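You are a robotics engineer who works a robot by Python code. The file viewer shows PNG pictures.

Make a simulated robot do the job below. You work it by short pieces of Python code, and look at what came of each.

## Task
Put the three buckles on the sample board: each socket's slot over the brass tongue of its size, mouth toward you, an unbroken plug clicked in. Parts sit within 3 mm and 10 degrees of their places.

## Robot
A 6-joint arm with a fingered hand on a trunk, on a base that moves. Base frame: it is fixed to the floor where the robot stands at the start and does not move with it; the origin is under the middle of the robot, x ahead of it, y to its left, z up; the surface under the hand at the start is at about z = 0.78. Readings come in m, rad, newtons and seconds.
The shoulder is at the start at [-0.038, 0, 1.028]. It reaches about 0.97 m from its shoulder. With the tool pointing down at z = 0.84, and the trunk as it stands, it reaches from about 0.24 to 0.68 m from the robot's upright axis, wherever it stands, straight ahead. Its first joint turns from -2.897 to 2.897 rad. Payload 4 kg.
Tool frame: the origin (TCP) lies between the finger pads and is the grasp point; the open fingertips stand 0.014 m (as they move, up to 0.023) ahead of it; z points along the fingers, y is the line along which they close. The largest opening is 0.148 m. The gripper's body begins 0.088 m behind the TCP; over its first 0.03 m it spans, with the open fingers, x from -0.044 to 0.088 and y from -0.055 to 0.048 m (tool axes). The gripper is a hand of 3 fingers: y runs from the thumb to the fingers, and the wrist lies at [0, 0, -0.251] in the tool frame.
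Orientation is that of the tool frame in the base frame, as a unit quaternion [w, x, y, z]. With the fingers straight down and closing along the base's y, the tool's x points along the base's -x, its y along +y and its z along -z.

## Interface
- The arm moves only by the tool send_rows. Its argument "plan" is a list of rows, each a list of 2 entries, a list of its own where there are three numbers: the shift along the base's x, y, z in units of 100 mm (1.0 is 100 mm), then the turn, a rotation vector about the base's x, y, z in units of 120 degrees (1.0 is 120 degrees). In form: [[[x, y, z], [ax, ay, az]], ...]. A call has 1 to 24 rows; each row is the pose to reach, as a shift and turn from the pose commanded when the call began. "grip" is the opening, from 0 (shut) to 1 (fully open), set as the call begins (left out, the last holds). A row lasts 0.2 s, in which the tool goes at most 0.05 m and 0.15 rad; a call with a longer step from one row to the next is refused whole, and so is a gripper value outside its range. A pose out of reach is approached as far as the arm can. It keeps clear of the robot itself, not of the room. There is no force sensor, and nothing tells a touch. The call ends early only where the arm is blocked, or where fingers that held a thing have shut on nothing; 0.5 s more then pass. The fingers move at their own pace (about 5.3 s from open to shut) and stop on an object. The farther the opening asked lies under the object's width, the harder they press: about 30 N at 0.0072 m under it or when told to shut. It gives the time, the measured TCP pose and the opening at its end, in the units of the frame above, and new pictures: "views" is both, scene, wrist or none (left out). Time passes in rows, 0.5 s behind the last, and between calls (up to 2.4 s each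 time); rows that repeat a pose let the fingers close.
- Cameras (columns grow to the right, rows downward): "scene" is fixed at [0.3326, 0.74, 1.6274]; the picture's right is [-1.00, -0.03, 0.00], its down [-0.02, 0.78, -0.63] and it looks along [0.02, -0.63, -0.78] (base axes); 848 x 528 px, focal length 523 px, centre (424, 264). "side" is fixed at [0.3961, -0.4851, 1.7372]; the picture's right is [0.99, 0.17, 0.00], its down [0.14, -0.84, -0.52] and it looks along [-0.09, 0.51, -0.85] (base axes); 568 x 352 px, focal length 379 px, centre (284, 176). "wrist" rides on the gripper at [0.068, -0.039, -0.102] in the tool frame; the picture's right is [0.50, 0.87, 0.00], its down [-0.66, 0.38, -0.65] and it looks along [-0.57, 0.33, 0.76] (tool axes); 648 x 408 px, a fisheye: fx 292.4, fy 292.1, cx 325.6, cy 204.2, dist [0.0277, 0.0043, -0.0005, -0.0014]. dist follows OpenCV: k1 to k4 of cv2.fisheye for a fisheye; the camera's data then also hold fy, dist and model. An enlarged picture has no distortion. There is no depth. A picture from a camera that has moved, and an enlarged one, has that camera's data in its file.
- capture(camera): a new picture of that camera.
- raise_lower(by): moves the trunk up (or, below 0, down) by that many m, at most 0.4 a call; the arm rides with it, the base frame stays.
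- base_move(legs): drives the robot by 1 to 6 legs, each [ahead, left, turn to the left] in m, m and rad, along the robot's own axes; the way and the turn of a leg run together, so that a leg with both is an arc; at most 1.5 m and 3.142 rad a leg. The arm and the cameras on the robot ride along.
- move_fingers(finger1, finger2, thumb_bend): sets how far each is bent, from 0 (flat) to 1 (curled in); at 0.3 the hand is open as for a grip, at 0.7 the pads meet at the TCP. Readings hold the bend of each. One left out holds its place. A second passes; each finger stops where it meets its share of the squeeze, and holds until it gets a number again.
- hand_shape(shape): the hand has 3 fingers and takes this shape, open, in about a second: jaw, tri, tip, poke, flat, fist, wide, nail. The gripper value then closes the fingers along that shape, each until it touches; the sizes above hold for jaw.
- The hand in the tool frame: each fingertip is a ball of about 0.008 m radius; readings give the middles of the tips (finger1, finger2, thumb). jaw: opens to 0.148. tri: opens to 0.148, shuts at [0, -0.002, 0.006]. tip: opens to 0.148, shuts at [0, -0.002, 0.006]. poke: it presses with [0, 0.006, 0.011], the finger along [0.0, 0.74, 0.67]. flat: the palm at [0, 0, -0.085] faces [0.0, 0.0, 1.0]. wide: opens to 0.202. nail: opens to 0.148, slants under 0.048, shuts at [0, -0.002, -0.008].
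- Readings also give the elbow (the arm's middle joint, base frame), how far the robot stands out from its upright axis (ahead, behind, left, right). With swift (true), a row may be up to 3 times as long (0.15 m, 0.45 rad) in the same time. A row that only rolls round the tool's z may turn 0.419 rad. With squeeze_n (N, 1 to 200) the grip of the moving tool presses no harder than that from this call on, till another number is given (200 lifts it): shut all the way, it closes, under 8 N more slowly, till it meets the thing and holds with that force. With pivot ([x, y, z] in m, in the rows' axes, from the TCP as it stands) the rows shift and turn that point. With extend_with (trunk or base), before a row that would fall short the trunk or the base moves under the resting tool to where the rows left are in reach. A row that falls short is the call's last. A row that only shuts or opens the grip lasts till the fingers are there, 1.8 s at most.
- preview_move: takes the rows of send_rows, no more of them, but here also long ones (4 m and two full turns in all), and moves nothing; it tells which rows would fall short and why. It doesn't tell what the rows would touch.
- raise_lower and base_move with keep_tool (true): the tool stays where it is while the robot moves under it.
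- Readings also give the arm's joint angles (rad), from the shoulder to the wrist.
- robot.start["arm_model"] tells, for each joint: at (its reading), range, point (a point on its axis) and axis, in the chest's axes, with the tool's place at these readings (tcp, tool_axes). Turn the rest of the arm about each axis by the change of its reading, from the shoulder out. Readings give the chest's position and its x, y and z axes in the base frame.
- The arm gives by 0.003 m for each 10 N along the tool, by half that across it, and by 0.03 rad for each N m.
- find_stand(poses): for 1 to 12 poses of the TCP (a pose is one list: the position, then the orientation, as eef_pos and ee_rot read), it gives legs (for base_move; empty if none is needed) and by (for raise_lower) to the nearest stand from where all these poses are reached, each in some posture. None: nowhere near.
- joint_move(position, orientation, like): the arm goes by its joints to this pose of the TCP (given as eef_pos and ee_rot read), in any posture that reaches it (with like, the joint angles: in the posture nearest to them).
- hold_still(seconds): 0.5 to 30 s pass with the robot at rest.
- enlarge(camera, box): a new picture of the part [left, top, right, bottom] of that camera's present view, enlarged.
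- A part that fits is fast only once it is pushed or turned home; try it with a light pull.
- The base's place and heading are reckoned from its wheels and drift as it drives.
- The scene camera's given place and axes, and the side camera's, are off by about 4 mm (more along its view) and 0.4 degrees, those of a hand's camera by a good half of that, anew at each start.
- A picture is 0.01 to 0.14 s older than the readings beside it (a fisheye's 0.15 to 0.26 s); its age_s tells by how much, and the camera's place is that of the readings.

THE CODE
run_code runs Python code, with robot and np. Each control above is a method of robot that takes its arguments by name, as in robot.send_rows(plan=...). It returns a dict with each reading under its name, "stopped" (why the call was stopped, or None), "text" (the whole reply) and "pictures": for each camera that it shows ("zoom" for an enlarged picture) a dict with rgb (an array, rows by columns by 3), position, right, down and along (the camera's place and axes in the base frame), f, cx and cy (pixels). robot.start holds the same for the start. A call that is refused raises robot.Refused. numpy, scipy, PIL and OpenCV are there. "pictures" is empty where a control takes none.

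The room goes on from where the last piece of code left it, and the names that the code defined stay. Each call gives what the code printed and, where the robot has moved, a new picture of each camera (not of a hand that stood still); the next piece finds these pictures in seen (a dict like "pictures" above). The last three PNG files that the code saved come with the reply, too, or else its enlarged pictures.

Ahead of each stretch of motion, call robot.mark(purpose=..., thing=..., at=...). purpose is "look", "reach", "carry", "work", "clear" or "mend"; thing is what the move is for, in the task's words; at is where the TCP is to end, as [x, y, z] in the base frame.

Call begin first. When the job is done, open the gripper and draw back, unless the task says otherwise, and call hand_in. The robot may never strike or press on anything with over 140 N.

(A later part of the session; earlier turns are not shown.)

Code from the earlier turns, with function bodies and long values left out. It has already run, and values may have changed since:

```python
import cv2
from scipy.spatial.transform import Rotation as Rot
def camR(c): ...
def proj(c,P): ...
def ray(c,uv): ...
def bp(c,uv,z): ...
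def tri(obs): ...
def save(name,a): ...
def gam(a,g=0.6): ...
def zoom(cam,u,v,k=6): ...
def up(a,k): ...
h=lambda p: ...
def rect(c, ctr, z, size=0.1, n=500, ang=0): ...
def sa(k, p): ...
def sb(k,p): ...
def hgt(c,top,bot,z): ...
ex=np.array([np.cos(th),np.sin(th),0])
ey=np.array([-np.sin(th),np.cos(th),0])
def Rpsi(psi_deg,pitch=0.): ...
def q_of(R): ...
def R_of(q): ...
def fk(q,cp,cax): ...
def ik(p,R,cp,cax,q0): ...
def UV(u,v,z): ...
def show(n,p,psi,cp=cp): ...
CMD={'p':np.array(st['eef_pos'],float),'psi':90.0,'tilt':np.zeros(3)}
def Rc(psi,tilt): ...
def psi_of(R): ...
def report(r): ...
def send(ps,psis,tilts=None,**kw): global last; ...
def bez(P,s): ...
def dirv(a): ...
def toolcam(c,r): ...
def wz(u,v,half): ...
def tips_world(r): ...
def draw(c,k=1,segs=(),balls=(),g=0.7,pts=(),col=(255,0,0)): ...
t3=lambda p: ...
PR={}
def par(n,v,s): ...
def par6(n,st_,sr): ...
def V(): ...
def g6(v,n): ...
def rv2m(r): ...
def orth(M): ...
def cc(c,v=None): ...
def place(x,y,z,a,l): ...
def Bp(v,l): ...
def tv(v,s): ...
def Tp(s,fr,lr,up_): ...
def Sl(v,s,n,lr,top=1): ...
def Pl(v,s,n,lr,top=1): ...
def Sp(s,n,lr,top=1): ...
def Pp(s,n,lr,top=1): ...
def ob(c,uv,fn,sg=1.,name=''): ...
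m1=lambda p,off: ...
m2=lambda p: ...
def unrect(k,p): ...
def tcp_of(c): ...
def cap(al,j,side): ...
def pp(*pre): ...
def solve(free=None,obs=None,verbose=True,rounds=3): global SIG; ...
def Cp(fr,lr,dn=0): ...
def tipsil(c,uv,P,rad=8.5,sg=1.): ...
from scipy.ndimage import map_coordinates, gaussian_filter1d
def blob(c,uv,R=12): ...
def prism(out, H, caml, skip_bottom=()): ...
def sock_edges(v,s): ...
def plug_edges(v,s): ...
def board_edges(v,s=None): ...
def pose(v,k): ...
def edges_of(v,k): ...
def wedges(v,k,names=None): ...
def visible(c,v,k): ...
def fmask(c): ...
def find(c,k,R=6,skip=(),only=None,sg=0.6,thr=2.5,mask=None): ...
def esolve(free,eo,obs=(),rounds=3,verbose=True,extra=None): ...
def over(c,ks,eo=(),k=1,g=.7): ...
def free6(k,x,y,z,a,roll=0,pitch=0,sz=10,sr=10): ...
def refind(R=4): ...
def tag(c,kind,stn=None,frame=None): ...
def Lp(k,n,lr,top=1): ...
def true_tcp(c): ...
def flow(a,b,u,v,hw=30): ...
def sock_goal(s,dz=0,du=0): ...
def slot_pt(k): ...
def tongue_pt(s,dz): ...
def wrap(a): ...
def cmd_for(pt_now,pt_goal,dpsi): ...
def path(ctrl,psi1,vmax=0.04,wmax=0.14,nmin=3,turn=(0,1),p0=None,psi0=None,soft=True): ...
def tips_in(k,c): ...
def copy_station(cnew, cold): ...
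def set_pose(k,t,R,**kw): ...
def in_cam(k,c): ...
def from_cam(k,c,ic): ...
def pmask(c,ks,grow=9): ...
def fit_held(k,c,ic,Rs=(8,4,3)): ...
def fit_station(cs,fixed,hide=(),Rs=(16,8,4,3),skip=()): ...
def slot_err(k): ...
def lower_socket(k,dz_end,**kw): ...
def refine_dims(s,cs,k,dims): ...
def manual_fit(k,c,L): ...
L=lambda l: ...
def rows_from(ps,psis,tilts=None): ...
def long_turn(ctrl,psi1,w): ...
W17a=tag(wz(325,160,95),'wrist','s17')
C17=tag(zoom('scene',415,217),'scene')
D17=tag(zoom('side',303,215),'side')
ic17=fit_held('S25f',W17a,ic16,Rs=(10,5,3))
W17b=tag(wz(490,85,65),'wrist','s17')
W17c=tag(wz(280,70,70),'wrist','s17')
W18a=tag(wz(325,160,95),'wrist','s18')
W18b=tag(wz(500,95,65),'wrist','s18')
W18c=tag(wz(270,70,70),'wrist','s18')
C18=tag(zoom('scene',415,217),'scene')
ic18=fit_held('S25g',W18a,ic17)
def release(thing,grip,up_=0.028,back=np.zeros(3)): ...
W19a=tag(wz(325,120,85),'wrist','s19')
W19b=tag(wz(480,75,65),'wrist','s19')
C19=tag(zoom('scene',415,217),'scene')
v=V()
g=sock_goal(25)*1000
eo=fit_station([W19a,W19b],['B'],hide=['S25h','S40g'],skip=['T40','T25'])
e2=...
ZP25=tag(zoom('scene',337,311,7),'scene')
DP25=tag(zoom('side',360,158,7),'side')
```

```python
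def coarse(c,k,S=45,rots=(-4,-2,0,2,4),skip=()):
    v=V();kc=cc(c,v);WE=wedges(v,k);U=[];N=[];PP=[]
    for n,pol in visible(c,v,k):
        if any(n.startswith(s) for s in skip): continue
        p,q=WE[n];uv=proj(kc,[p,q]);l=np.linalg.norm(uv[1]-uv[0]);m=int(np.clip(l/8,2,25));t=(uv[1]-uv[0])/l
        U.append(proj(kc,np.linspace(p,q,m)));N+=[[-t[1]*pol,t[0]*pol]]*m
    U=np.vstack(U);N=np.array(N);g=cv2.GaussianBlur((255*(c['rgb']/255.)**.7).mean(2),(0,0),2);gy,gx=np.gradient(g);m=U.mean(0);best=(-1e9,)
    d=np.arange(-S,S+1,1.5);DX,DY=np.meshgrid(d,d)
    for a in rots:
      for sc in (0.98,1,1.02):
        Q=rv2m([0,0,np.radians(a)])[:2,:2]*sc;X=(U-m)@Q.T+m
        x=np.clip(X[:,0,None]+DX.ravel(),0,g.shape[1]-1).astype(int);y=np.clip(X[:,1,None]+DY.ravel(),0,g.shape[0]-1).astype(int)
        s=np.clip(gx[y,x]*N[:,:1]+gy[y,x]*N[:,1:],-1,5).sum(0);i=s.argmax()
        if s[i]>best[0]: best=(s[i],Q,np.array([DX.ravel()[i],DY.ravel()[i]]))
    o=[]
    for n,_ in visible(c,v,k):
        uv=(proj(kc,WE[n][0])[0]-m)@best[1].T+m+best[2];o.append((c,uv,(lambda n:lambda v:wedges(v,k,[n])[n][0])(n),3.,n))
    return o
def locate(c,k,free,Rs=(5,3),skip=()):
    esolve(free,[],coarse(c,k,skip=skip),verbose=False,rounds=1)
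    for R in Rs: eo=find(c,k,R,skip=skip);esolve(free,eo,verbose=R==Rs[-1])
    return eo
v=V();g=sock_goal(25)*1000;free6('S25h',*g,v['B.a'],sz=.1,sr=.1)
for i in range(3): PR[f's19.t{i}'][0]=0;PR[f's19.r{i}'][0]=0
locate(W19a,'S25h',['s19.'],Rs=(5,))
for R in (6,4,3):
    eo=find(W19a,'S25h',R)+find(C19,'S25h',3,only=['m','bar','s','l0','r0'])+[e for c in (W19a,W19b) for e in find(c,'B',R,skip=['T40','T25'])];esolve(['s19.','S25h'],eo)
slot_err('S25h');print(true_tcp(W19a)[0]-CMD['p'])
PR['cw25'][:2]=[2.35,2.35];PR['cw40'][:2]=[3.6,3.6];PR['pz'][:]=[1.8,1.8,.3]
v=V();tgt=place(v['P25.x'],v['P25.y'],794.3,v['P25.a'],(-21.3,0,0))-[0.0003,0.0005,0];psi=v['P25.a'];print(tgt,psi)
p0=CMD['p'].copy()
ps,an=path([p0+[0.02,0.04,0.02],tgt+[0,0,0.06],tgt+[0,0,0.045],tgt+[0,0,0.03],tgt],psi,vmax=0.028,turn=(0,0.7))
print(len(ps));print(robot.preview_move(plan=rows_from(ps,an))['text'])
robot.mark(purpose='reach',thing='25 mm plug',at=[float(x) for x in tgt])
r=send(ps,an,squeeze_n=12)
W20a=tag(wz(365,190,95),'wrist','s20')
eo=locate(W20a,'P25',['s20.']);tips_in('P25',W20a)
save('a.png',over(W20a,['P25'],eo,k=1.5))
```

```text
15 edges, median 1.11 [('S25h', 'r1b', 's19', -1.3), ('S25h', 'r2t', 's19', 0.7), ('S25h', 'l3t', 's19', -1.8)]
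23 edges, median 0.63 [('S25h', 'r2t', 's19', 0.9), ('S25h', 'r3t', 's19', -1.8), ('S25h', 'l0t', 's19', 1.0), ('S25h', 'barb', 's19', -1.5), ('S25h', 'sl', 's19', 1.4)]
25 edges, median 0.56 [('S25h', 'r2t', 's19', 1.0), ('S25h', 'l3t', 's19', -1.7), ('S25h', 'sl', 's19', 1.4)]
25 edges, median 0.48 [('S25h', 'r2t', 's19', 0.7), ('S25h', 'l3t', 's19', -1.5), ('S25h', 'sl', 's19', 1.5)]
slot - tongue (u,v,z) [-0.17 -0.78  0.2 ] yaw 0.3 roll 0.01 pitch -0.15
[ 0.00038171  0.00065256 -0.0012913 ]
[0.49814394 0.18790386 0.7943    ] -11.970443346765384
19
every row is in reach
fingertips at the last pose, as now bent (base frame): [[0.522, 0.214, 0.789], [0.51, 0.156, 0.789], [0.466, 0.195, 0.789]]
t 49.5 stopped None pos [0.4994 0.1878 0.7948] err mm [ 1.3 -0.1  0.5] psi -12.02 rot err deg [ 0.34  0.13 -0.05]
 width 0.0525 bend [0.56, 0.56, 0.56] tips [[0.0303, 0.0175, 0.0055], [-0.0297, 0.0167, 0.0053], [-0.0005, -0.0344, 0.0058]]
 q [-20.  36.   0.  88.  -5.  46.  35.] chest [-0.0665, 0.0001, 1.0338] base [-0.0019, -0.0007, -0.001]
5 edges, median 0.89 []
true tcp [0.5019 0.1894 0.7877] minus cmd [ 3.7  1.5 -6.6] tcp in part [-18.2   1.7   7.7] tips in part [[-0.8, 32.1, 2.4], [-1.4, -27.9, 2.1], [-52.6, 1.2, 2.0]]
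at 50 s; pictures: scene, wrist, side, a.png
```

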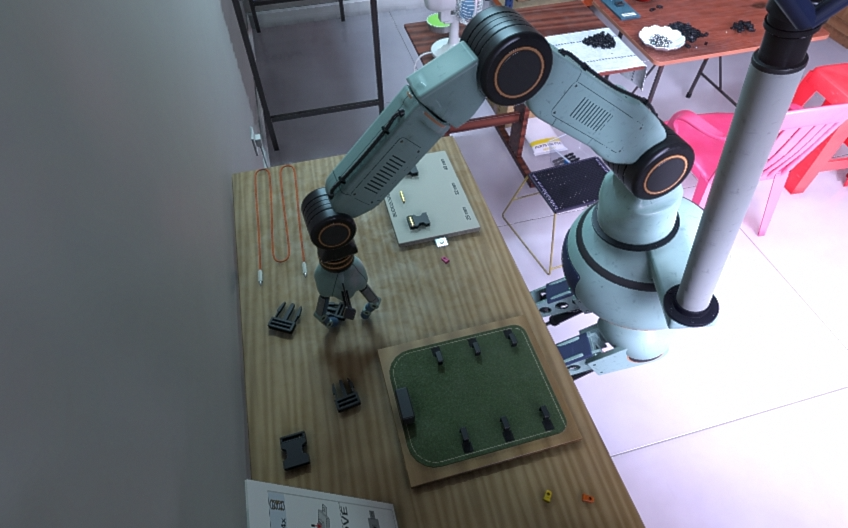

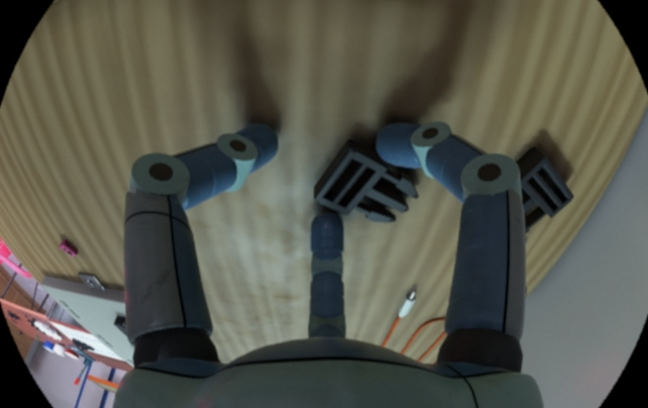

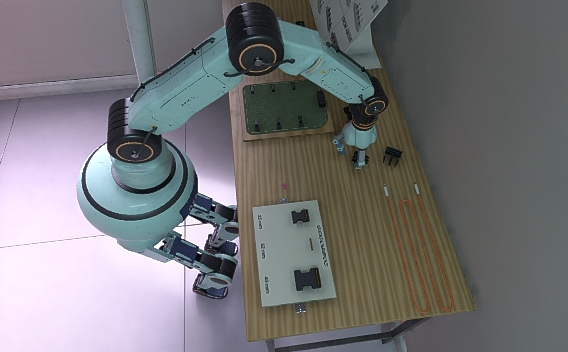

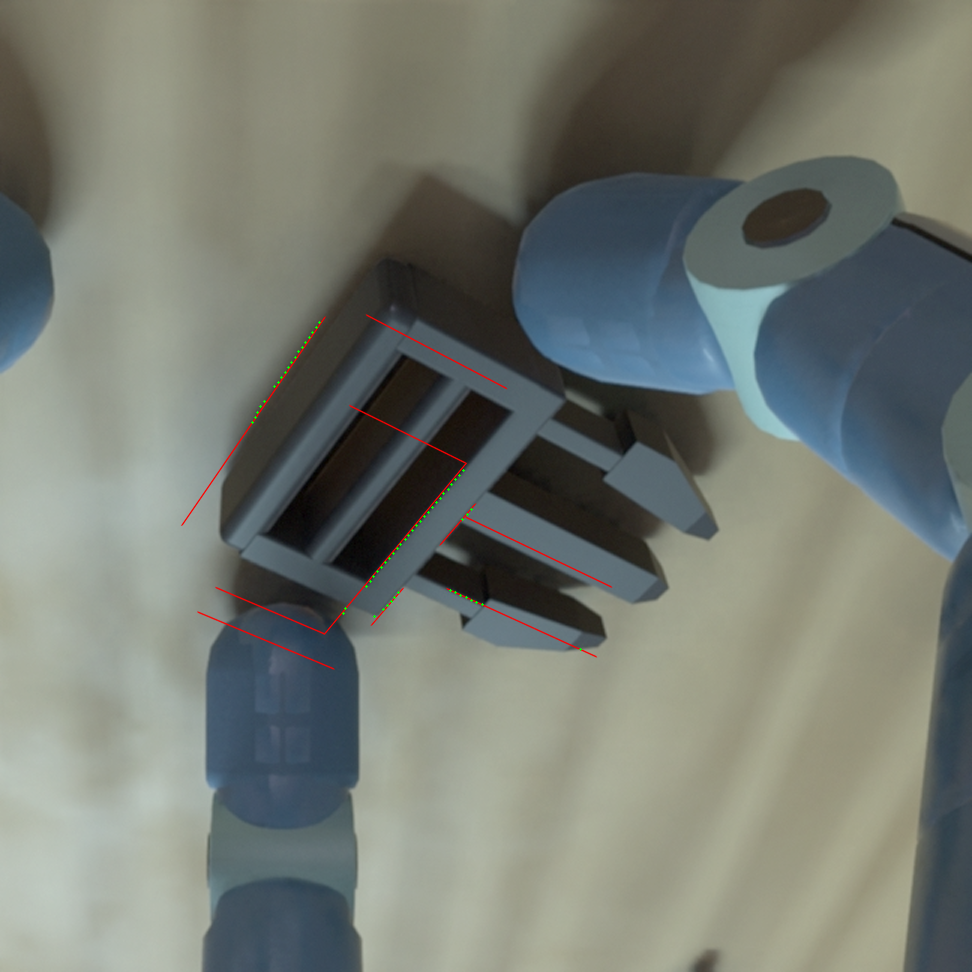

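```python
for s,hw,hb,pp_ in [(25,15.2,10.2,26.9),(32,18.6,12.6,33),(40,22.6,15.7,40)]: par(f'hw{s}',hw,.4);par(f'hb{s}',hb,1);par(f'pp{s}',pp_,1)
par('hs',5.5,1);par('hi',5.7,.5);par('ht',3.6,.6)
def plug_edges(v,s):
    W=v[f'W{s}']/2;H=v[f'H{s}'];sl=v[f'sl{s}']/2;w1=v['pw1'];w2=v['pw2'];cw=v[f'cw{s}'];pp_=v[f'pp{s}'];z=v['pz'];L=v['pr'];hw=v[f'hw{s}'];hb=v[f'hb{s}'];hs=hb+v['hs'];ht=hw-v['ht'];hi=hw-v['hi']
    E={}
    for n,p,q in [('r',(-w2,-W),(0,-W)),('l',(0,W),(-w2,W)),('f1',(0,-W),(0,-cw-1)),('f2',(0,cw+1),(0,W))]:
        E[n+'t']=((*p,H),(*q,H),'abs')
        if n in 'rl': E[n+'b']=((*p,0),(*q,0),'near')
    E['bt']=((-L+.3,W-2,H-.4),(-L+.3,-W+2,H-.4),'far');E['bb']=((-L+.3,W-2,.4),(-L+.3,-W+2,.4),'near')
    for n,p,q in [('cr',(3,-cw),(pp_-3,-cw)),('cl',(pp_-3,cw),(3,cw)),('hr',(hs,-hw),(pp_-3.5,-ht)),('hl',(pp_-3.5,ht),(hs,hw)),('gr',(hb,-hw),(hs,-hw)),('gl',(hs,hw),(hb,hw)),('kr',(hb,-hi),(hb,-hw)),('kl',(hb,hw),(hb,hi))]: E[n+'t']=((*p,H-z),(*q,H-z),'abs')
    E['w1']=((-w1,-sl,H),(-w1,sl,H),'any');E['wl']=((-w1,sl,H),(-w2,sl,H),'any');E['wr']=((-w2,-sl,H),(-w1,-sl,H),'any')
    return E
def Pl(v,s,n,lr,top=1):
    W=v[f'W{s}']/2-0.1; z=v[f'H{s}']-0.1 if top else 0.1;zp=v[f'H{s}']-v['pz']
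    return {'f':(0,lr*W,z),'w1':(-v['pw1'],lr*v[f'sl{s}']/2,z),'w2':(-v['pw2'],lr*v[f'sl{s}']/2,z),'e':(-v['pw2'],lr*W,z),'tip':(v[f'pp{s}'],0,v[f'H{s}']/2+v['tiph']),'barb':(v[f'hb{s}'],lr*v[f'hw{s}'],zp)}[n]
def visible(c,v,k):
    t,R=pose(v,k);cl=R.T@(cc(c,v)['position']*1000-t);out=[]
    for n,(p,q,m) in edges_of(v,k).items():
        d=np.array(q)-p;nr=np.array([d[1],-d[0],0]);nr/=np.linalg.norm(nr);e=cl-(np.array(p)+q)/2;sl=(nr@e)/e[2]
        if m=='abs': out.append((n,-1 if sl>0.08 else 0))
        elif m=='any' or (m[:3]=='far' and sl<0) or (m=='near' and sl>0.02) or (m=='steep' and -0.55<sl<0): out.append((n,-1 if m[-1]=='-' else 1))
    return out
def prep(c):
    if 'g2' not in c:
        a=70*np.log(c['rgb'].astype(float)+12); c['g2']=a.mean(2); c['gb']=a[...,2]; c['fm']=fmask(c) if c['kind']=='wrist' else np.zeros(a.shape[:2],bool)
def find(c,k,R=6,skip=(),only=None,sg=0.6,thr=2.0,mask=None):
    v=V();kc=cc(c,v);WE=wedges(v,k);Hh,Ww=c['rgb'].shape[:2];out=[];prep(c)
    for n,pol in visible(c,v,k):
        if any(n.startswith(s) for s in skip) or (only and not any(n.startswith(s) for s in only)): continue
        p,q=WE[n]; T=np.linspace(0,1,400); P=p+T[:,None]*(q-p); dep=(P-kc['position'])@kc['along']; uv=proj(kc,P)
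        ok=(dep>0.02)&(uv[:,0]>R+3)&(uv[:,0]<Ww-R-3)&(uv[:,1]>R+3)&(uv[:,1]<Hh-R-3)
        if ok.sum()<5: continue
        T=T[ok];uv=uv[ok];cl=np.r_[0,np.cumsum(np.linalg.norm(np.diff(uv,axis=0),axis=1))]
        if cl[-1]<9: continue
        T=np.interp(np.linspace(3,cl[-1]-3,int(np.clip(cl[-1]/4,3,50))),cl,T);P=p+T[:,None]*(q-p);uv=proj(kc,P)
        tg=proj(kc,P+(q-p)*1e-4)-uv;tg/=np.linalg.norm(tg,axis=1)[:,None];nr=np.c_[-tg[:,1],tg[:,0]]
        o=np.arange(-R-2,R+2.01,0.25);pr=0;G=c['gb'] if (k=='B') else c['g2']
        for dt in (-1.5,0,1.5):
            X=uv[:,None]+tg[:,None]*dt+nr[:,None]*o[None,:,None]-.5; pr=pr+map_coordinates(G,[X[...,1],X[...,0]],order=1,mode='nearest')/3
        gr=gaussian_filter1d(pr,3,axis=1,order=1)*4; gl=gaussian_filter1d(np.exp(pr/70*.7),3,axis=1,order=1)
        gr=gr*pol if pol else np.abs(gr); gr[:,:8]=0;gr[:,-8:]=0
        i=gr.argmax(1);m=gr.max(1)
        i=np.array([max(0,j-4)+np.abs(gl[a,max(0,j-4):j+5]).argmax() for a,j in enumerate(i)]);off=o[i];e=uv+nr*off[:,None]
        fm=c['fm'] if mask is None else (c['fm']|mask)
        good=(m>thr)&(np.abs(off)<R-.3)&~fm[e[:,1].astype(int),e[:,0].astype(int)]
        if good.sum()<3: continue
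        idx=np.where(good)[0];best=None
        for a_ in idx[::max(1,len(idx)//8)]:
            for b_ in idx[::-max(1,len(idx)//8)]:
                if b_<=a_: continue
                sl=(off[b_]-off[a_])/(b_-a_)
                if abs(sl)*len(T)>0.06*cl[-1]+1: continue
                inl=idx[np.abs(off[idx]-off[a_]-sl*(idx-a_))<0.7]
                if best is None or len(inl)>len(best): best=inl
        if best is None or len(best)<max(3,0.25*len(T)): continue
        out.append(dict(c=c,k=k,n=n,T=T[best],uv=e[best],nr=nr[best],w=1/(sg*np.sqrt(max(1,len(best)/3)))))
    return out
def coarse(c,k,S=30,rots=(-4,-2,0,2,4),skip=()):
    v=V();kc=cc(c,v);WE=wedges(v,k);U=[];N=[];PP=[];prep(c)
    for n,pol in visible(c,v,k):
        if any(n.startswith(s) for s in skip): continue
        p,q=WE[n];uv=proj(kc,[p,q]);l=np.linalg.norm(uv[1]-uv[0]);m=int(np.clip(l/8,2,25));t=(uv[1]-uv[0])/l
        U.append(proj(kc,np.linspace(p,q,m)));N+=[[-t[1],t[0]]]*m;PP+=[pol]*m
    U=np.vstack(U);N=np.array(N);PP=np.array(PP)[:,None];g=cv2.GaussianBlur(c['g2'],(0,0),2);gy,gx=np.gradient(g);gx[c['fm']]=0;gy[c['fm']]=0;m=U.mean(0);best=(-1e9,)
    d=np.arange(-S,S+1,1.5);DX,DY=np.meshgrid(d,d)
    for a in rots:
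      for sc in (0.98,1,1.02):
        Q=rv2m([0,0,np.radians(a)])[:2,:2]*sc;X=(U-m)@Q.T+m
        x=np.clip(X[:,0,None]+DX.ravel(),0,g.shape[1]-1).astype(int);y=np.clip(X[:,1,None]+DY.ravel(),0,g.shape[0]-1).astype(int)
        s=gx[y,x]*N[:,:1]+gy[y,x]*N[:,1:];s=np.clip(np.where(PP==0,np.abs(s),s*PP),-1,3).sum(0);i=s.argmax()
        if s[i]>best[0]: best=(s[i],Q,np.array([DX.ravel()[i],DY.ravel()[i]]))
    return [(c,(proj(kc,WE[n][0])[0]-m)@best[1].T+m+best[2],(lambda n:lambda v:wedges(v,k,[n])[n][0])(n),3.,n) for n,_ in visible(c,v,k)]
for i in range(3): PR[f's20.t{i}'][0]=0;PR[f's20.r{i}'][0]=0
o20=[(W20a,np.array(p)/1.5,Pp(25,n,lr),1.5,n) for p,n,lr in [((565,400),'f',1),((375,617),'f',-1),((512,411),'w1',1),((363,587),'w1',-1),((268,535),'w2',-1),((403,353),'w2',1),((662,592),'tip',0),((463,627),'barb',-1),((637,443),'barb',1)]]
esolve(['s20.'],[],o20,verbose=False)
for R in (5,4,3):
    eo=find(W20a,'P25',R,sg=1)+find(ZP25,'P25',3)+find(DP25,'P25',3);esolve(['s20.','P25.','cw25','hw25','hb25','pp25','hs','hi','ht','pz','pr','pw','tiph'],eo,o20)
pp('P25.','cw25','hw25','hb25','pp25','hs','hi','ht','pz','pr','pw','tiph');tips_in('P25',W20a)
save('a.png',np.hstack([over(W20a,['P25'],eo)[:528],over(ZP25,['P25'],eo,k=2)[250:778,600:1100]]))
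```

```text
48 edges, median 0.28 [('P25', 'lt', 's20', 1.4), ('P25', 'clt', 'side', -2.8)]
47 edges, median 0.25 [('P25', 'lt', 's20', 1.4), ('P25', 'clt', 'side', -2.2)]
47 edges, median 0.27 [('P25', 'lt', 's20', 1.4), ('P25', 'clt', 'side', -2.3)]
pp25 27.53±0.38; P25.x 519.35±0.05; P25.y 183.86±0.03; P25.a -12.41±0.11; pw1 3.72±0.08; pw2 16.53±0.19; tiph 1.65±0.47; cw25 2.38±0.05; hw25 15.30±0.05; hb25 10.73±0.08; pz 2.29±0.06; pr 19.75±0.16; hs 5.05±0.26; hi 5.70±0.50; ht 3.79±0.21
true tcp [0.4978 0.186  0.7936] minus cmd [-0.3 -1.9 -0.7] tcp in part [-21.5  -2.6  13.6] tips in part [[-4.2, 27.9, 8.1], [-4.6, -32.1, 8.2], [-55.9, -3.3, 7.9]]
at 50 s; pictures: a.png
```

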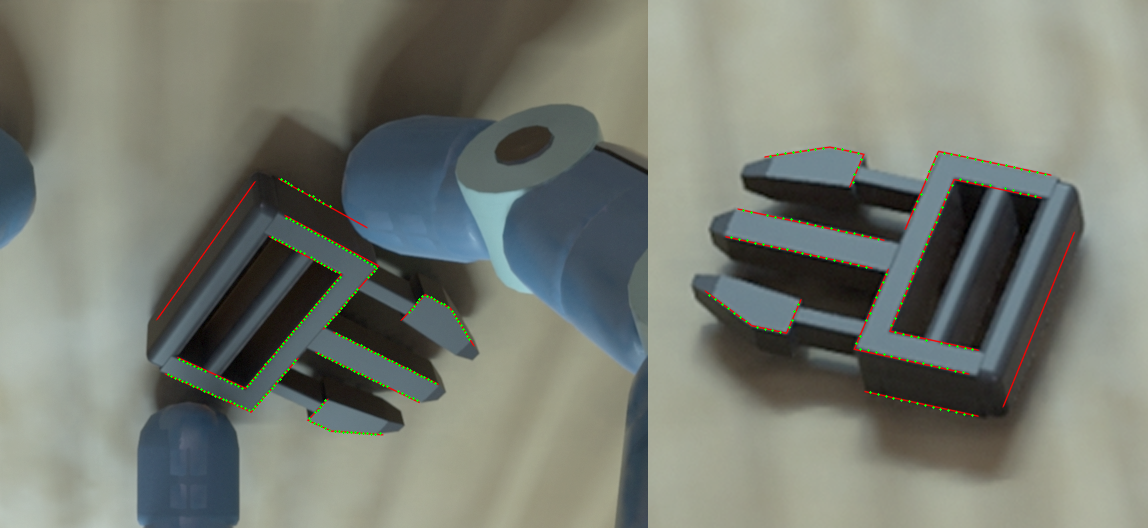

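```python
PR['pr'][:]=[20.5,20.5,.2]
t,R=pose(V(),'P25');p=CMD['p']+R@np.array([-1.0,2.0,0.2])/1000
r=send([p,p,p],[CMD['psi']-0.3]*3,grip=0.20,squeeze_n=12)
W21a=tag(wz(365,190,95),'wrist','s21');C21=tag(zoom('scene',337,311),'scene');D21=tag(zoom('side',360,158),'side')
v=V();free6('P25a',v['P25.x'],v['P25.y'],780,v['P25.a'],sr=5)
eo=locate(W21a,'P25a',['P25a']);pp('P25a');tips_in('P25a',W21a);ic21=in_cam('P25a',W21a)
save('a.png',np.hstack([over(W21a,['P25a'],eo)[:528],over(C21,['P25a'],k=2)[250:778,600:1100]]))
```

```text
t 50.4 stopped None pos [0.5004 0.1906 0.7965] err mm [2.8 0.5 2. ] psi -12.02 rot err deg [0.34 0.13 0.25]
 width 0.035 bend [0.62, 0.63, 0.63] tips [[0.0232, 0.0068, 0.0038], [-0.0217, 0.0067, 0.0041], [0.0, -0.0138, 0.0007]]
 q [-20.  36.   0.  88.  -5.  46.  35.] chest [-0.0665, 0.0001, 1.0338] base [-0.0019, -0.0007, -0.001]
16 edges, median 0.29 []
P25a.x 513.65±0.08; P25a.y 187.98±0.13; P25a.z 782.55±0.17; P25a.a -12.65±0.13; P25a.roll 0.11±0.20; P25a.pitch 7.22±0.21
true tcp [0.4993 0.1901 0.7947] minus cmd [1.7 0.  0.2] tcp in part [-15.9  -1.1  10.2] tips in part [[-9.0, 22.2, 7.3], [-8.5, -22.7, 7.0], [-29.5, -1.2, 7.8]]
at 50 s; pictures: scene, wrist, side, a.png
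```

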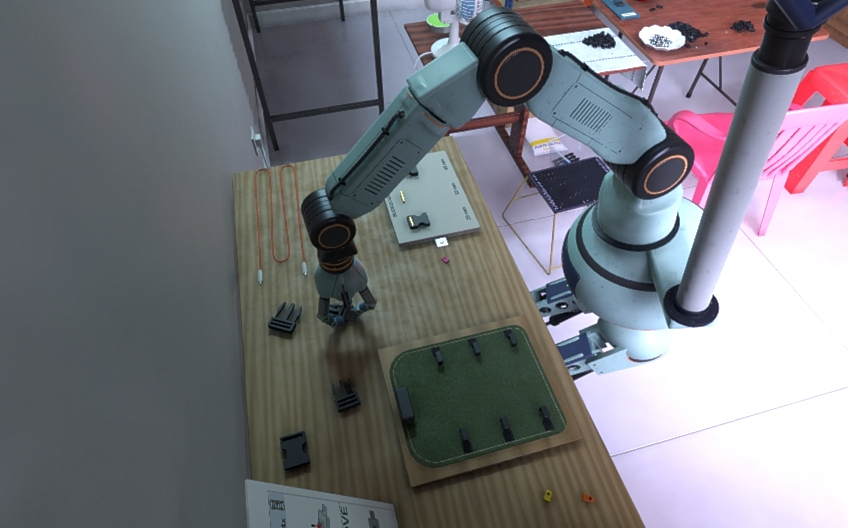

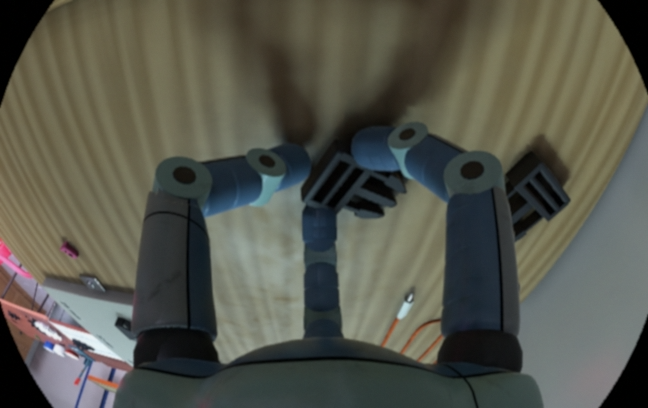

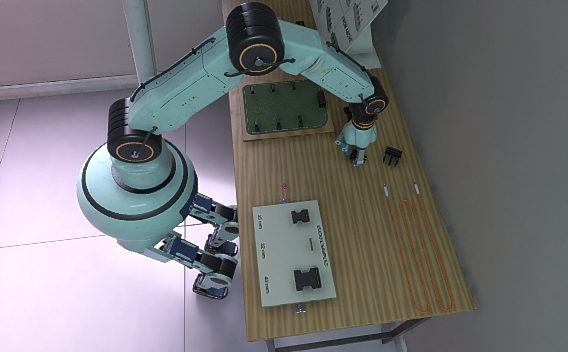

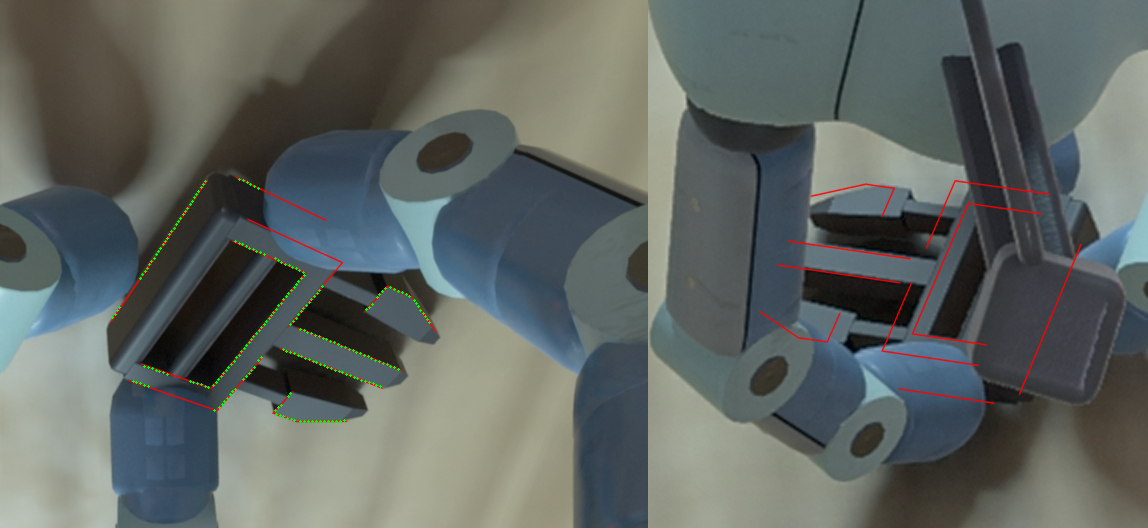

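```python
robot.mark(purpose='carry',thing='25 mm plug',at=[0.305,-0.064,0.808])
p0=CMD['p'].copy();ps=[p0+[0,0,z] for z in (0.002,0.006,0.010,0.012,0.0125)]
r=send(ps,[CMD['psi']]*len(ps))
W22a=tag(wz(355,180,85),'wrist','s22');C22=tag(zoom('scene',337,311),'scene');D22=tag(zoom('side',360,158),'side')
from_cam('P25b',W22a,ic21);eo=locate(W22a,'P25b',['P25b']);pp('P25b');tips_in('P25b',W22a);ic22=in_cam('P25b',W22a)
save('a.png',np.hstack([over(W22a,['P25b'],eo)[:528],over(C22,['P25b'],k=2)[250:778,600:1100],over(D22,['P25b'],k=2)[100:628,350:850]]))
```

```text
t 51.7 stopped None pos [0.4981 0.1901 0.8059] err mm [ 0.5  0.  -1.1] psi -12.02 rot err deg [0.34 0.13 0.25]
 width 0.0355 bend [0.63, 0.63, 0.63] tips [[0.0226, 0.0069, 0.0048], [-0.0217, 0.0067, 0.0041], [-0.0003, -0.0148, 0.0015]]
 q [-20.  35.   0.  88.  -5.  47.  35.] chest [-0.0666, 0.0001, 1.0338] base [-0.0019, -0.0007, -0.001]
15 edges, median 0.5 [('P25b', 'wr', 's22', -0.8)]
P25b.x 510.94±0.07; P25b.y 188.11±0.13; P25b.z 793.76±0.18; P25b.a -12.83±0.13; P25b.roll 0.15±0.19; P25b.pitch 7.44±0.19
true tcp [0.498  0.1903 0.8061] minus cmd [ 0.4  0.2 -0.9] tcp in part [-14.6  -0.7  10.5] tips in part [[-7.5, 22.0, 6.6], [-7.2, -22.3, 7.3], [-29.1, -1.2, 7.1]]
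at 52 s; pictures: scene, wrist, side, a.png
```

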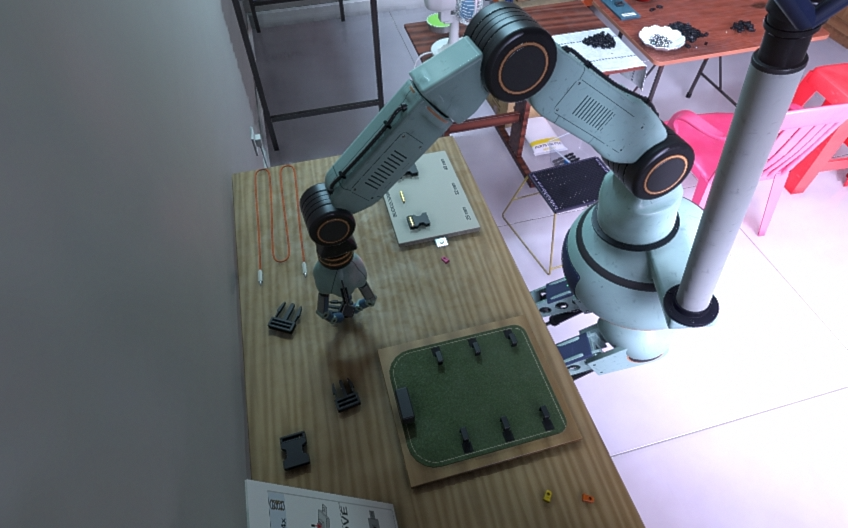

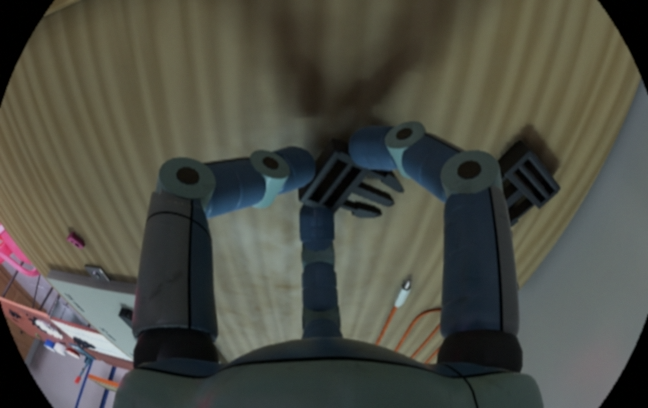

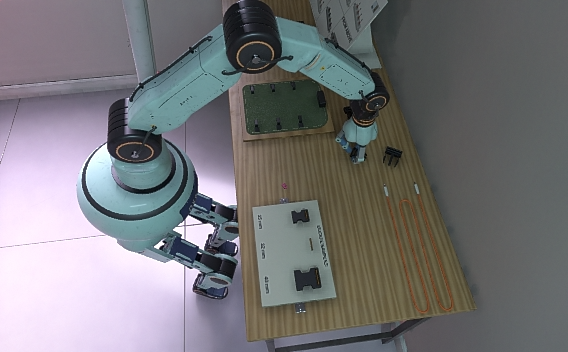

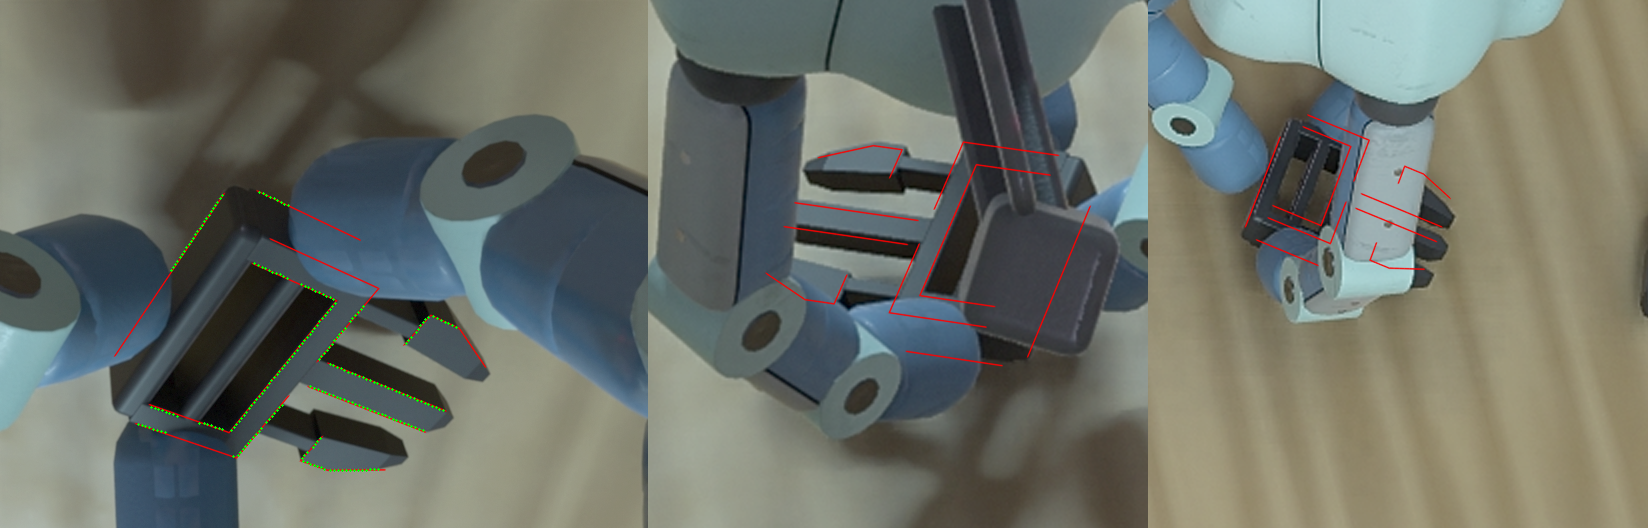

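```python
def goal_cmd(k,tg,Rg):
    t,R=pose(V(),k);Q=Rg@R.T
    p=tg/1000+Q@(CMD['p']-t/1000);Rn=Rot.from_matrix(Q)*Rc(CMD['psi'],CMD['tilt'])
    psi=CMD['psi']+wrap(psi_of(Rn)-CMD['psi']);return p,psi,(Rn*Rpsi(psi).inv()).as_rotvec()
def plug_goal(ks,a,z,pitch=0,b=0):
    v=V();t=np.array([v[ks+'.x'],v[ks+'.y'],v['zt']+v['bt']+0.2]);R=rv2m([0,0,np.radians(v[ks+'.a'])]);return t+R@np.array([a,b,z]),R@rv2m([0,np.radians(pitch),0])
def rel(kp,ks):
    v=V();s=int(kp[1:3]);t,R=pose(v,kp);ts,Rs=pose(v,ks);Q=Rs.T@R;o=Rs.T@(t-ts);H=v[f'H{s}']/2
    print('plug front in socket',o.round(2),'tip offset',(o+Q@[v[f'pp{s}'],0,H]-[0,0,H]).round(2),'rot deg',np.degrees(Rot.from_matrix(Q).as_rotvec()).round(2));return o
def tilts_to(t1,n,f0=0.1,f1=0.75):
    w=np.clip(((np.arange(n)+1)/n-f0)/(f1-f0),0,1);return [CMD['tilt']*(1-x)+t1*x for x in w]
tgt,psi,tl=goal_cmd('P25b',*plug_goal('S25h',-33,3,1.0));print(tgt,psi,np.degrees(tl))
p0=CMD['p'].copy()
ps,an=path([p0+[0,0,0.03],p0+[-0.06,-0.03,0.045],tgt-0.02*ex+0.04*ey+[0,0,0.035],tgt-0.008*ex+[0,0,0.02],tgt],psi,vmax=0.024,turn=(0.1,0.8))
T=tilts_to(tl,len(ps));print(len(ps));print(robot.preview_move(plan=rows_from(ps,an,T))['text'])
print([(round(p@ex,3),round(p@ey,3),round(p[2],3)) for p in ps[-9:]])
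r=send(ps,an,T)
W23a=tag(wz(395,195,115),'wrist','s23');C23=tag(zoom('scene',428,217),'scene');D23=tag(zoom('side',292,215),'side')
from_cam('P25c',W23a,ic22)
save('a.png',np.hstack([over(W23a,['P25c','S25h'])[:528],over(C23,['P25c','S25h'],k=2)[250:778,600:1100],over(D23,['P25c','S25h'],k=2)[100:628,350:850]]))
```

```text
[ 0.30350448 -0.06659797  0.80863878] 17.864161649226244 [ 1.76906683 -6.1908786  -0.01210598]
19
every row is in reach
fingertips at the last pose, as now bent (base frame): [[0.305, -0.044, 0.806], [0.318, -0.085, 0.806], [0.29, -0.071, 0.806]]
[(np.float64(0.341), np.float64(-0.072), np.float64(0.839)), (np.float64(0.323), np.float64(-0.086), np.float64(0.837)), (np.float64(0.306), np.float64(-0.101), np.float64(0.835)), (np.float64(0.289), np.float64(-0.117), np.float64(0.832)), (np.float64(0.275), np.float64(-0.134), np.float64(0.826)), (np.float64(0.269), np.float64(-0.147), np.float64(0.819)), (np.float64(0.27), np.float64(-0.151), np.float64(0.812)), (np.float64(0.271), np.float64(-0.152), np.float64(0.809)), (np.float64(0.271), np.float64(-0.152), np.float64(0.809))]
t 55.6 stopped None pos [ 0.3055 -0.0674  0.8112] err mm [ 2.  -0.8  2.6] psi 17.86 rot err deg [ 1.69 -6.05 -0.02]
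 width 0.0355 bend [0.63, 0.63, 0.63] tips [[0.0226, 0.0069, 0.0048], [-0.0217, 0.0067, 0.0041], [-0.0003, -0.0148, 0.0015]]
 q [ 14.  10.   0. 139.  19.  17. -50.] chest [-0.0664, 0.0001, 1.0338] base [-0.0019, -0.0007, -0.001]
at 56 s; pictures: scene, wrist, side, a.png
```

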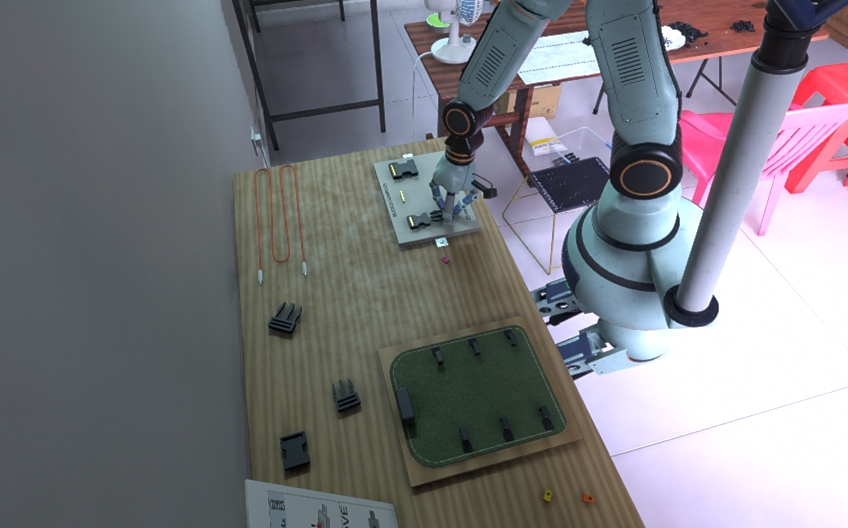

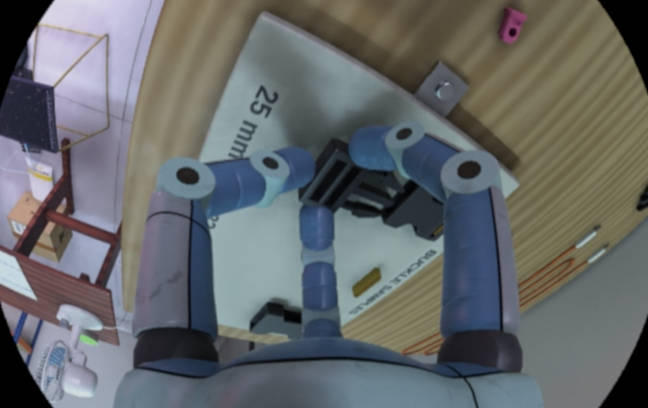

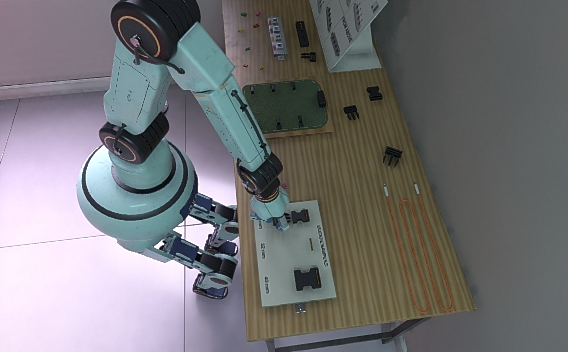

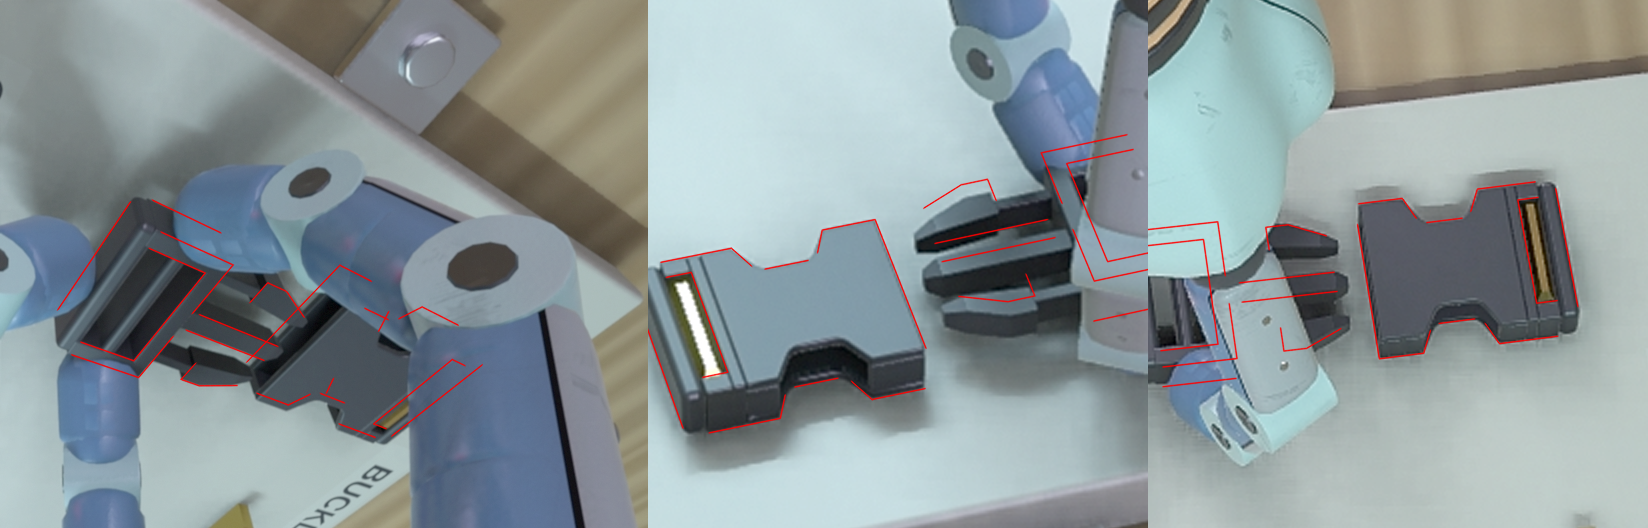

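```python
W23b=tag(wz(355,180,85),'wrist','s23');W23c=tag(wz(400,235,60),'wrist','s23');W23d=tag(wz(270,70,70),'wrist','s23')
from_cam('P25c',W23b,ic22);locate(W23b,'P25c',['P25c']);ic23=in_cam('P25c',W23b)
eo=fit_station([W23a,W23c,W23d],['B'],hide=['P25c','S25h','S40g'],skip=['T40','T25'],Rs=(24,12,6,3));from_cam('P25c',W23b,ic23);rel('P25c','S25h')
for R in (5,4,3):
    e2=eo+find(W23b,'P25c',3)+find(W23c,'S25h',R,only=['r0','r1','r2','r4'])+find(C23,'S25h',3)+find(D23,'S25h',3)+find(C23,'P25c',R,only=['c','h','g','k'])+find(D23,'P25c',R,only=['c','h'])
    esolve(['s23.','P25c','S25h'],e2)
rel('P25c','S25h');slot_err('S25h');tips_in('P25c',W23b)
save('a.png',np.hstack([over(W23c,['P25c','S25h','B'],e2)[:528],over(C23,['P25c','S25h'],e2,k=2)[250:778,600:1100],over(D23,['P25c','S25h'],e2,k=2)[100:628,350:850]]))
```

```text
14 edges, median 0.47 []
7 edges, median 0.25 []
plug front in socket [-33.41  -1.36   5.16] tip offset [-5.81 -1.39  4.79] rot deg [-0.02  0.78 -0.06]
63 edges, median 0.4 [('P25c', 'bb', 's23', -2.9)]
62 edges, median 0.42 [('P25c', 'crt', 'scene', -1.7), ('P25c', 'hrt', 'scene', 1.3), ('P25c', 'hlt', 'scene', -1.4), ('P25c', 'grt', 'scene', 1.4)]
62 edges, median 0.45 []
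plug front in socket [-32.79  -1.9    3.8 ] tip offset [-5.21 -1.94  3.51] rot deg [-0.81  0.6  -0.24]
slot - tongue (u,v,z) [-0.1  -0.87  0.05] yaw 0.09 roll 0.03 pitch -0.05
true tcp [ 0.3033 -0.0671  0.8096] minus cmd [-0.2 -0.5  1. ] tcp in part [-15.5   0.   11.9] tips in part [[-8.4, 22.8, 8.1], [-8.1, -21.6, 8.5], [-30.0, -0.5, 8.6]]
at 56 s; pictures: a.png
```

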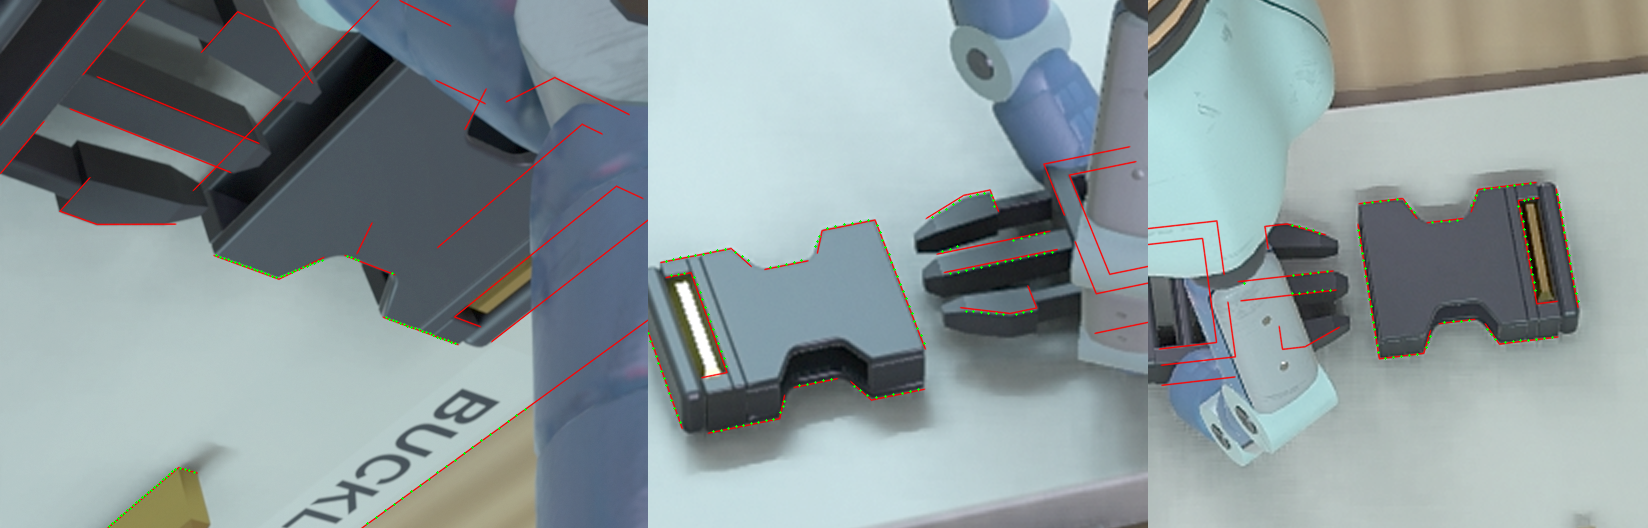

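```python
t,R=pose(V(),'P25c');set_pose('P25x',t,R)
for R_ in (4,3,3):
    e3=find(C23,'P25x',R_,only=['c','h','g','k','f1','wr','rt'])+find(D23,'P25x',R_,only=['cl','h','gl'])
    esolve(['P25x.x','P25x.y','P25x.z'],e3)
rel('P25x','S25h')
save('a.png',np.hstack([over(C23,['P25x','S25h'],e3,k=4)[750:1350,1500:2200],over(D23,['P25x','S25h'],e3,k=5)[600:1200,850:1550]]))
```

```text
11 edges, median 0.34 [('P25x', 'crt', 'scene', -2.9)]
12 edges, median 0.28 []
12 edges, median 0.3 []
plug front in socket [-32.94  -1.7    3.49] tip offset [-5.36 -1.74  3.2 ] rot deg [-0.81  0.6  -0.25]
at 56 s; pictures: a.png
```

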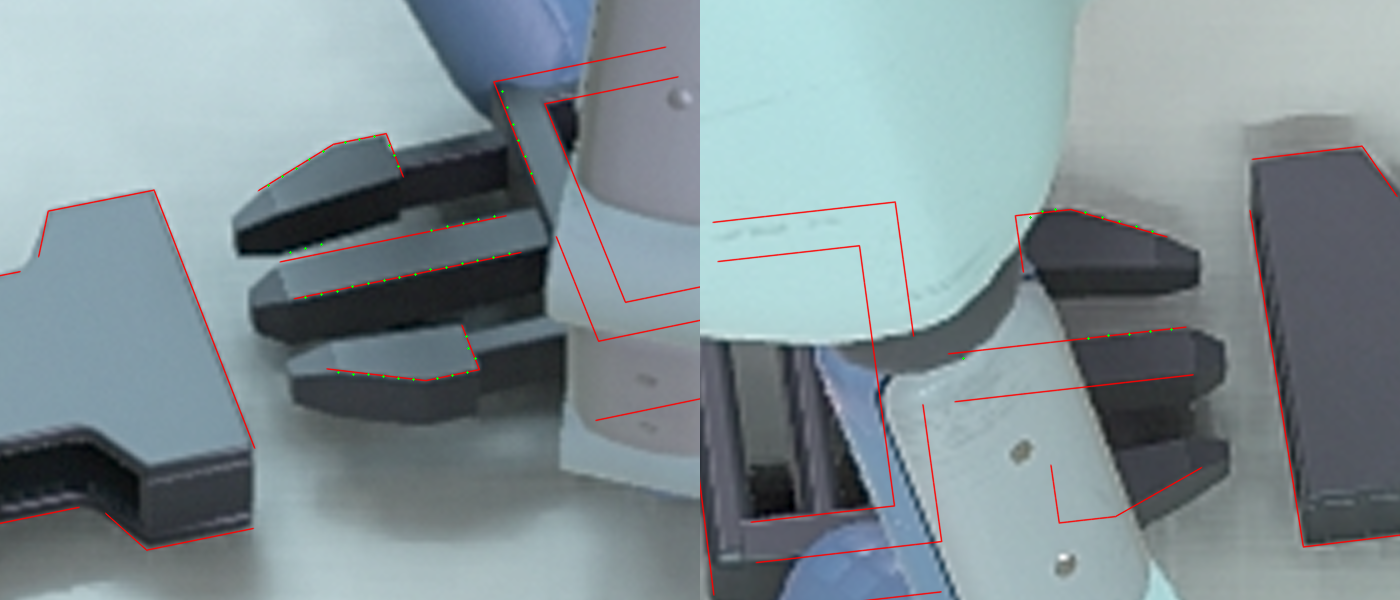

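```python
def slide(ks,steps,**kw):
    R=rv2m([0,0,np.radians(V()[ks+'.a'])]);p0=CMD['p'].copy()
    ps=[p0+R@np.array(s,float)/1000 for s in steps];return send(ps,[CMD['psi']]*len(ps),**kw)
robot.mark(purpose='work',thing='25 mm plug',at=[float(x) for x in CMD['p']+0.034*ex-[0,0,0.003]])
r=slide('S25h',[(0.8,1.2,-2.2),(2.5,1.8,-3.2),(5,1.8,-3.2),(8,1.8,-3.2),(11,1.8,-3.2),(12.7,1.8,-3.2),(13,1.8,-3.2)])
def look_ins(n,kp,ks,ic,sc,sd,wb=(375,190,95)):
    W=tag(wz(*wb),'wrist',f's{n}');C=tag(zoom('scene',*sc),'scene');D=tag(zoom('side',*sd),'side')
    from_cam(kp,W,ic);locate(W,kp,[kp],skip=['h','c']);ic2=in_cam(kp,W)
    print('in-hand change (part axes)',((ic2[0]-ic[0])@ic[1]).round(1),np.degrees(Rot.from_matrix(ic[1].T@ic2[1]).as_rotvec()).round(1));rel(kp,ks)
    save('a.png',np.hstack([over(W,[])[60:588],over(C,[ks],k=2)[250:778,600:1100],over(D,[ks],k=2)[100:628,350:850]]))
    return W,C,D,ic2
W24,C24,D24,ic24=look_ins(24,'P25d','S25h',ic23,(428,217),(292,215))
```

```text
t 57.3 stopped None pos [ 0.3165 -0.0601  0.806 ] err mm [1.1 1.  0.6] psi 17.86 rot err deg [ 1.69 -6.05 -0.02]
 width 0.0351 bend [0.63, 0.63, 0.62] tips [[0.0213, 0.0049, 0.0039], [-0.0229, 0.006, 0.0037], [-0.0003, -0.0148, 0.0015]]
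 q [ 12.  11.   0. 137.  18.  17. -47.] chest [-0.0665, 0.0001, 1.0338] base [-0.0019, -0.0007, -0.001]
11 edges, median 0.37 []
in-hand change (part axes) [-0.9  0.1  0.2] [0.3 0.2 1.1]
plug front in socket [-21.98   0.12   1.23] tip offset [5.61 0.75 0.83] rot deg [0.18 0.82 1.33]
at 57 s; pictures: scene, wrist, side, a.png
```

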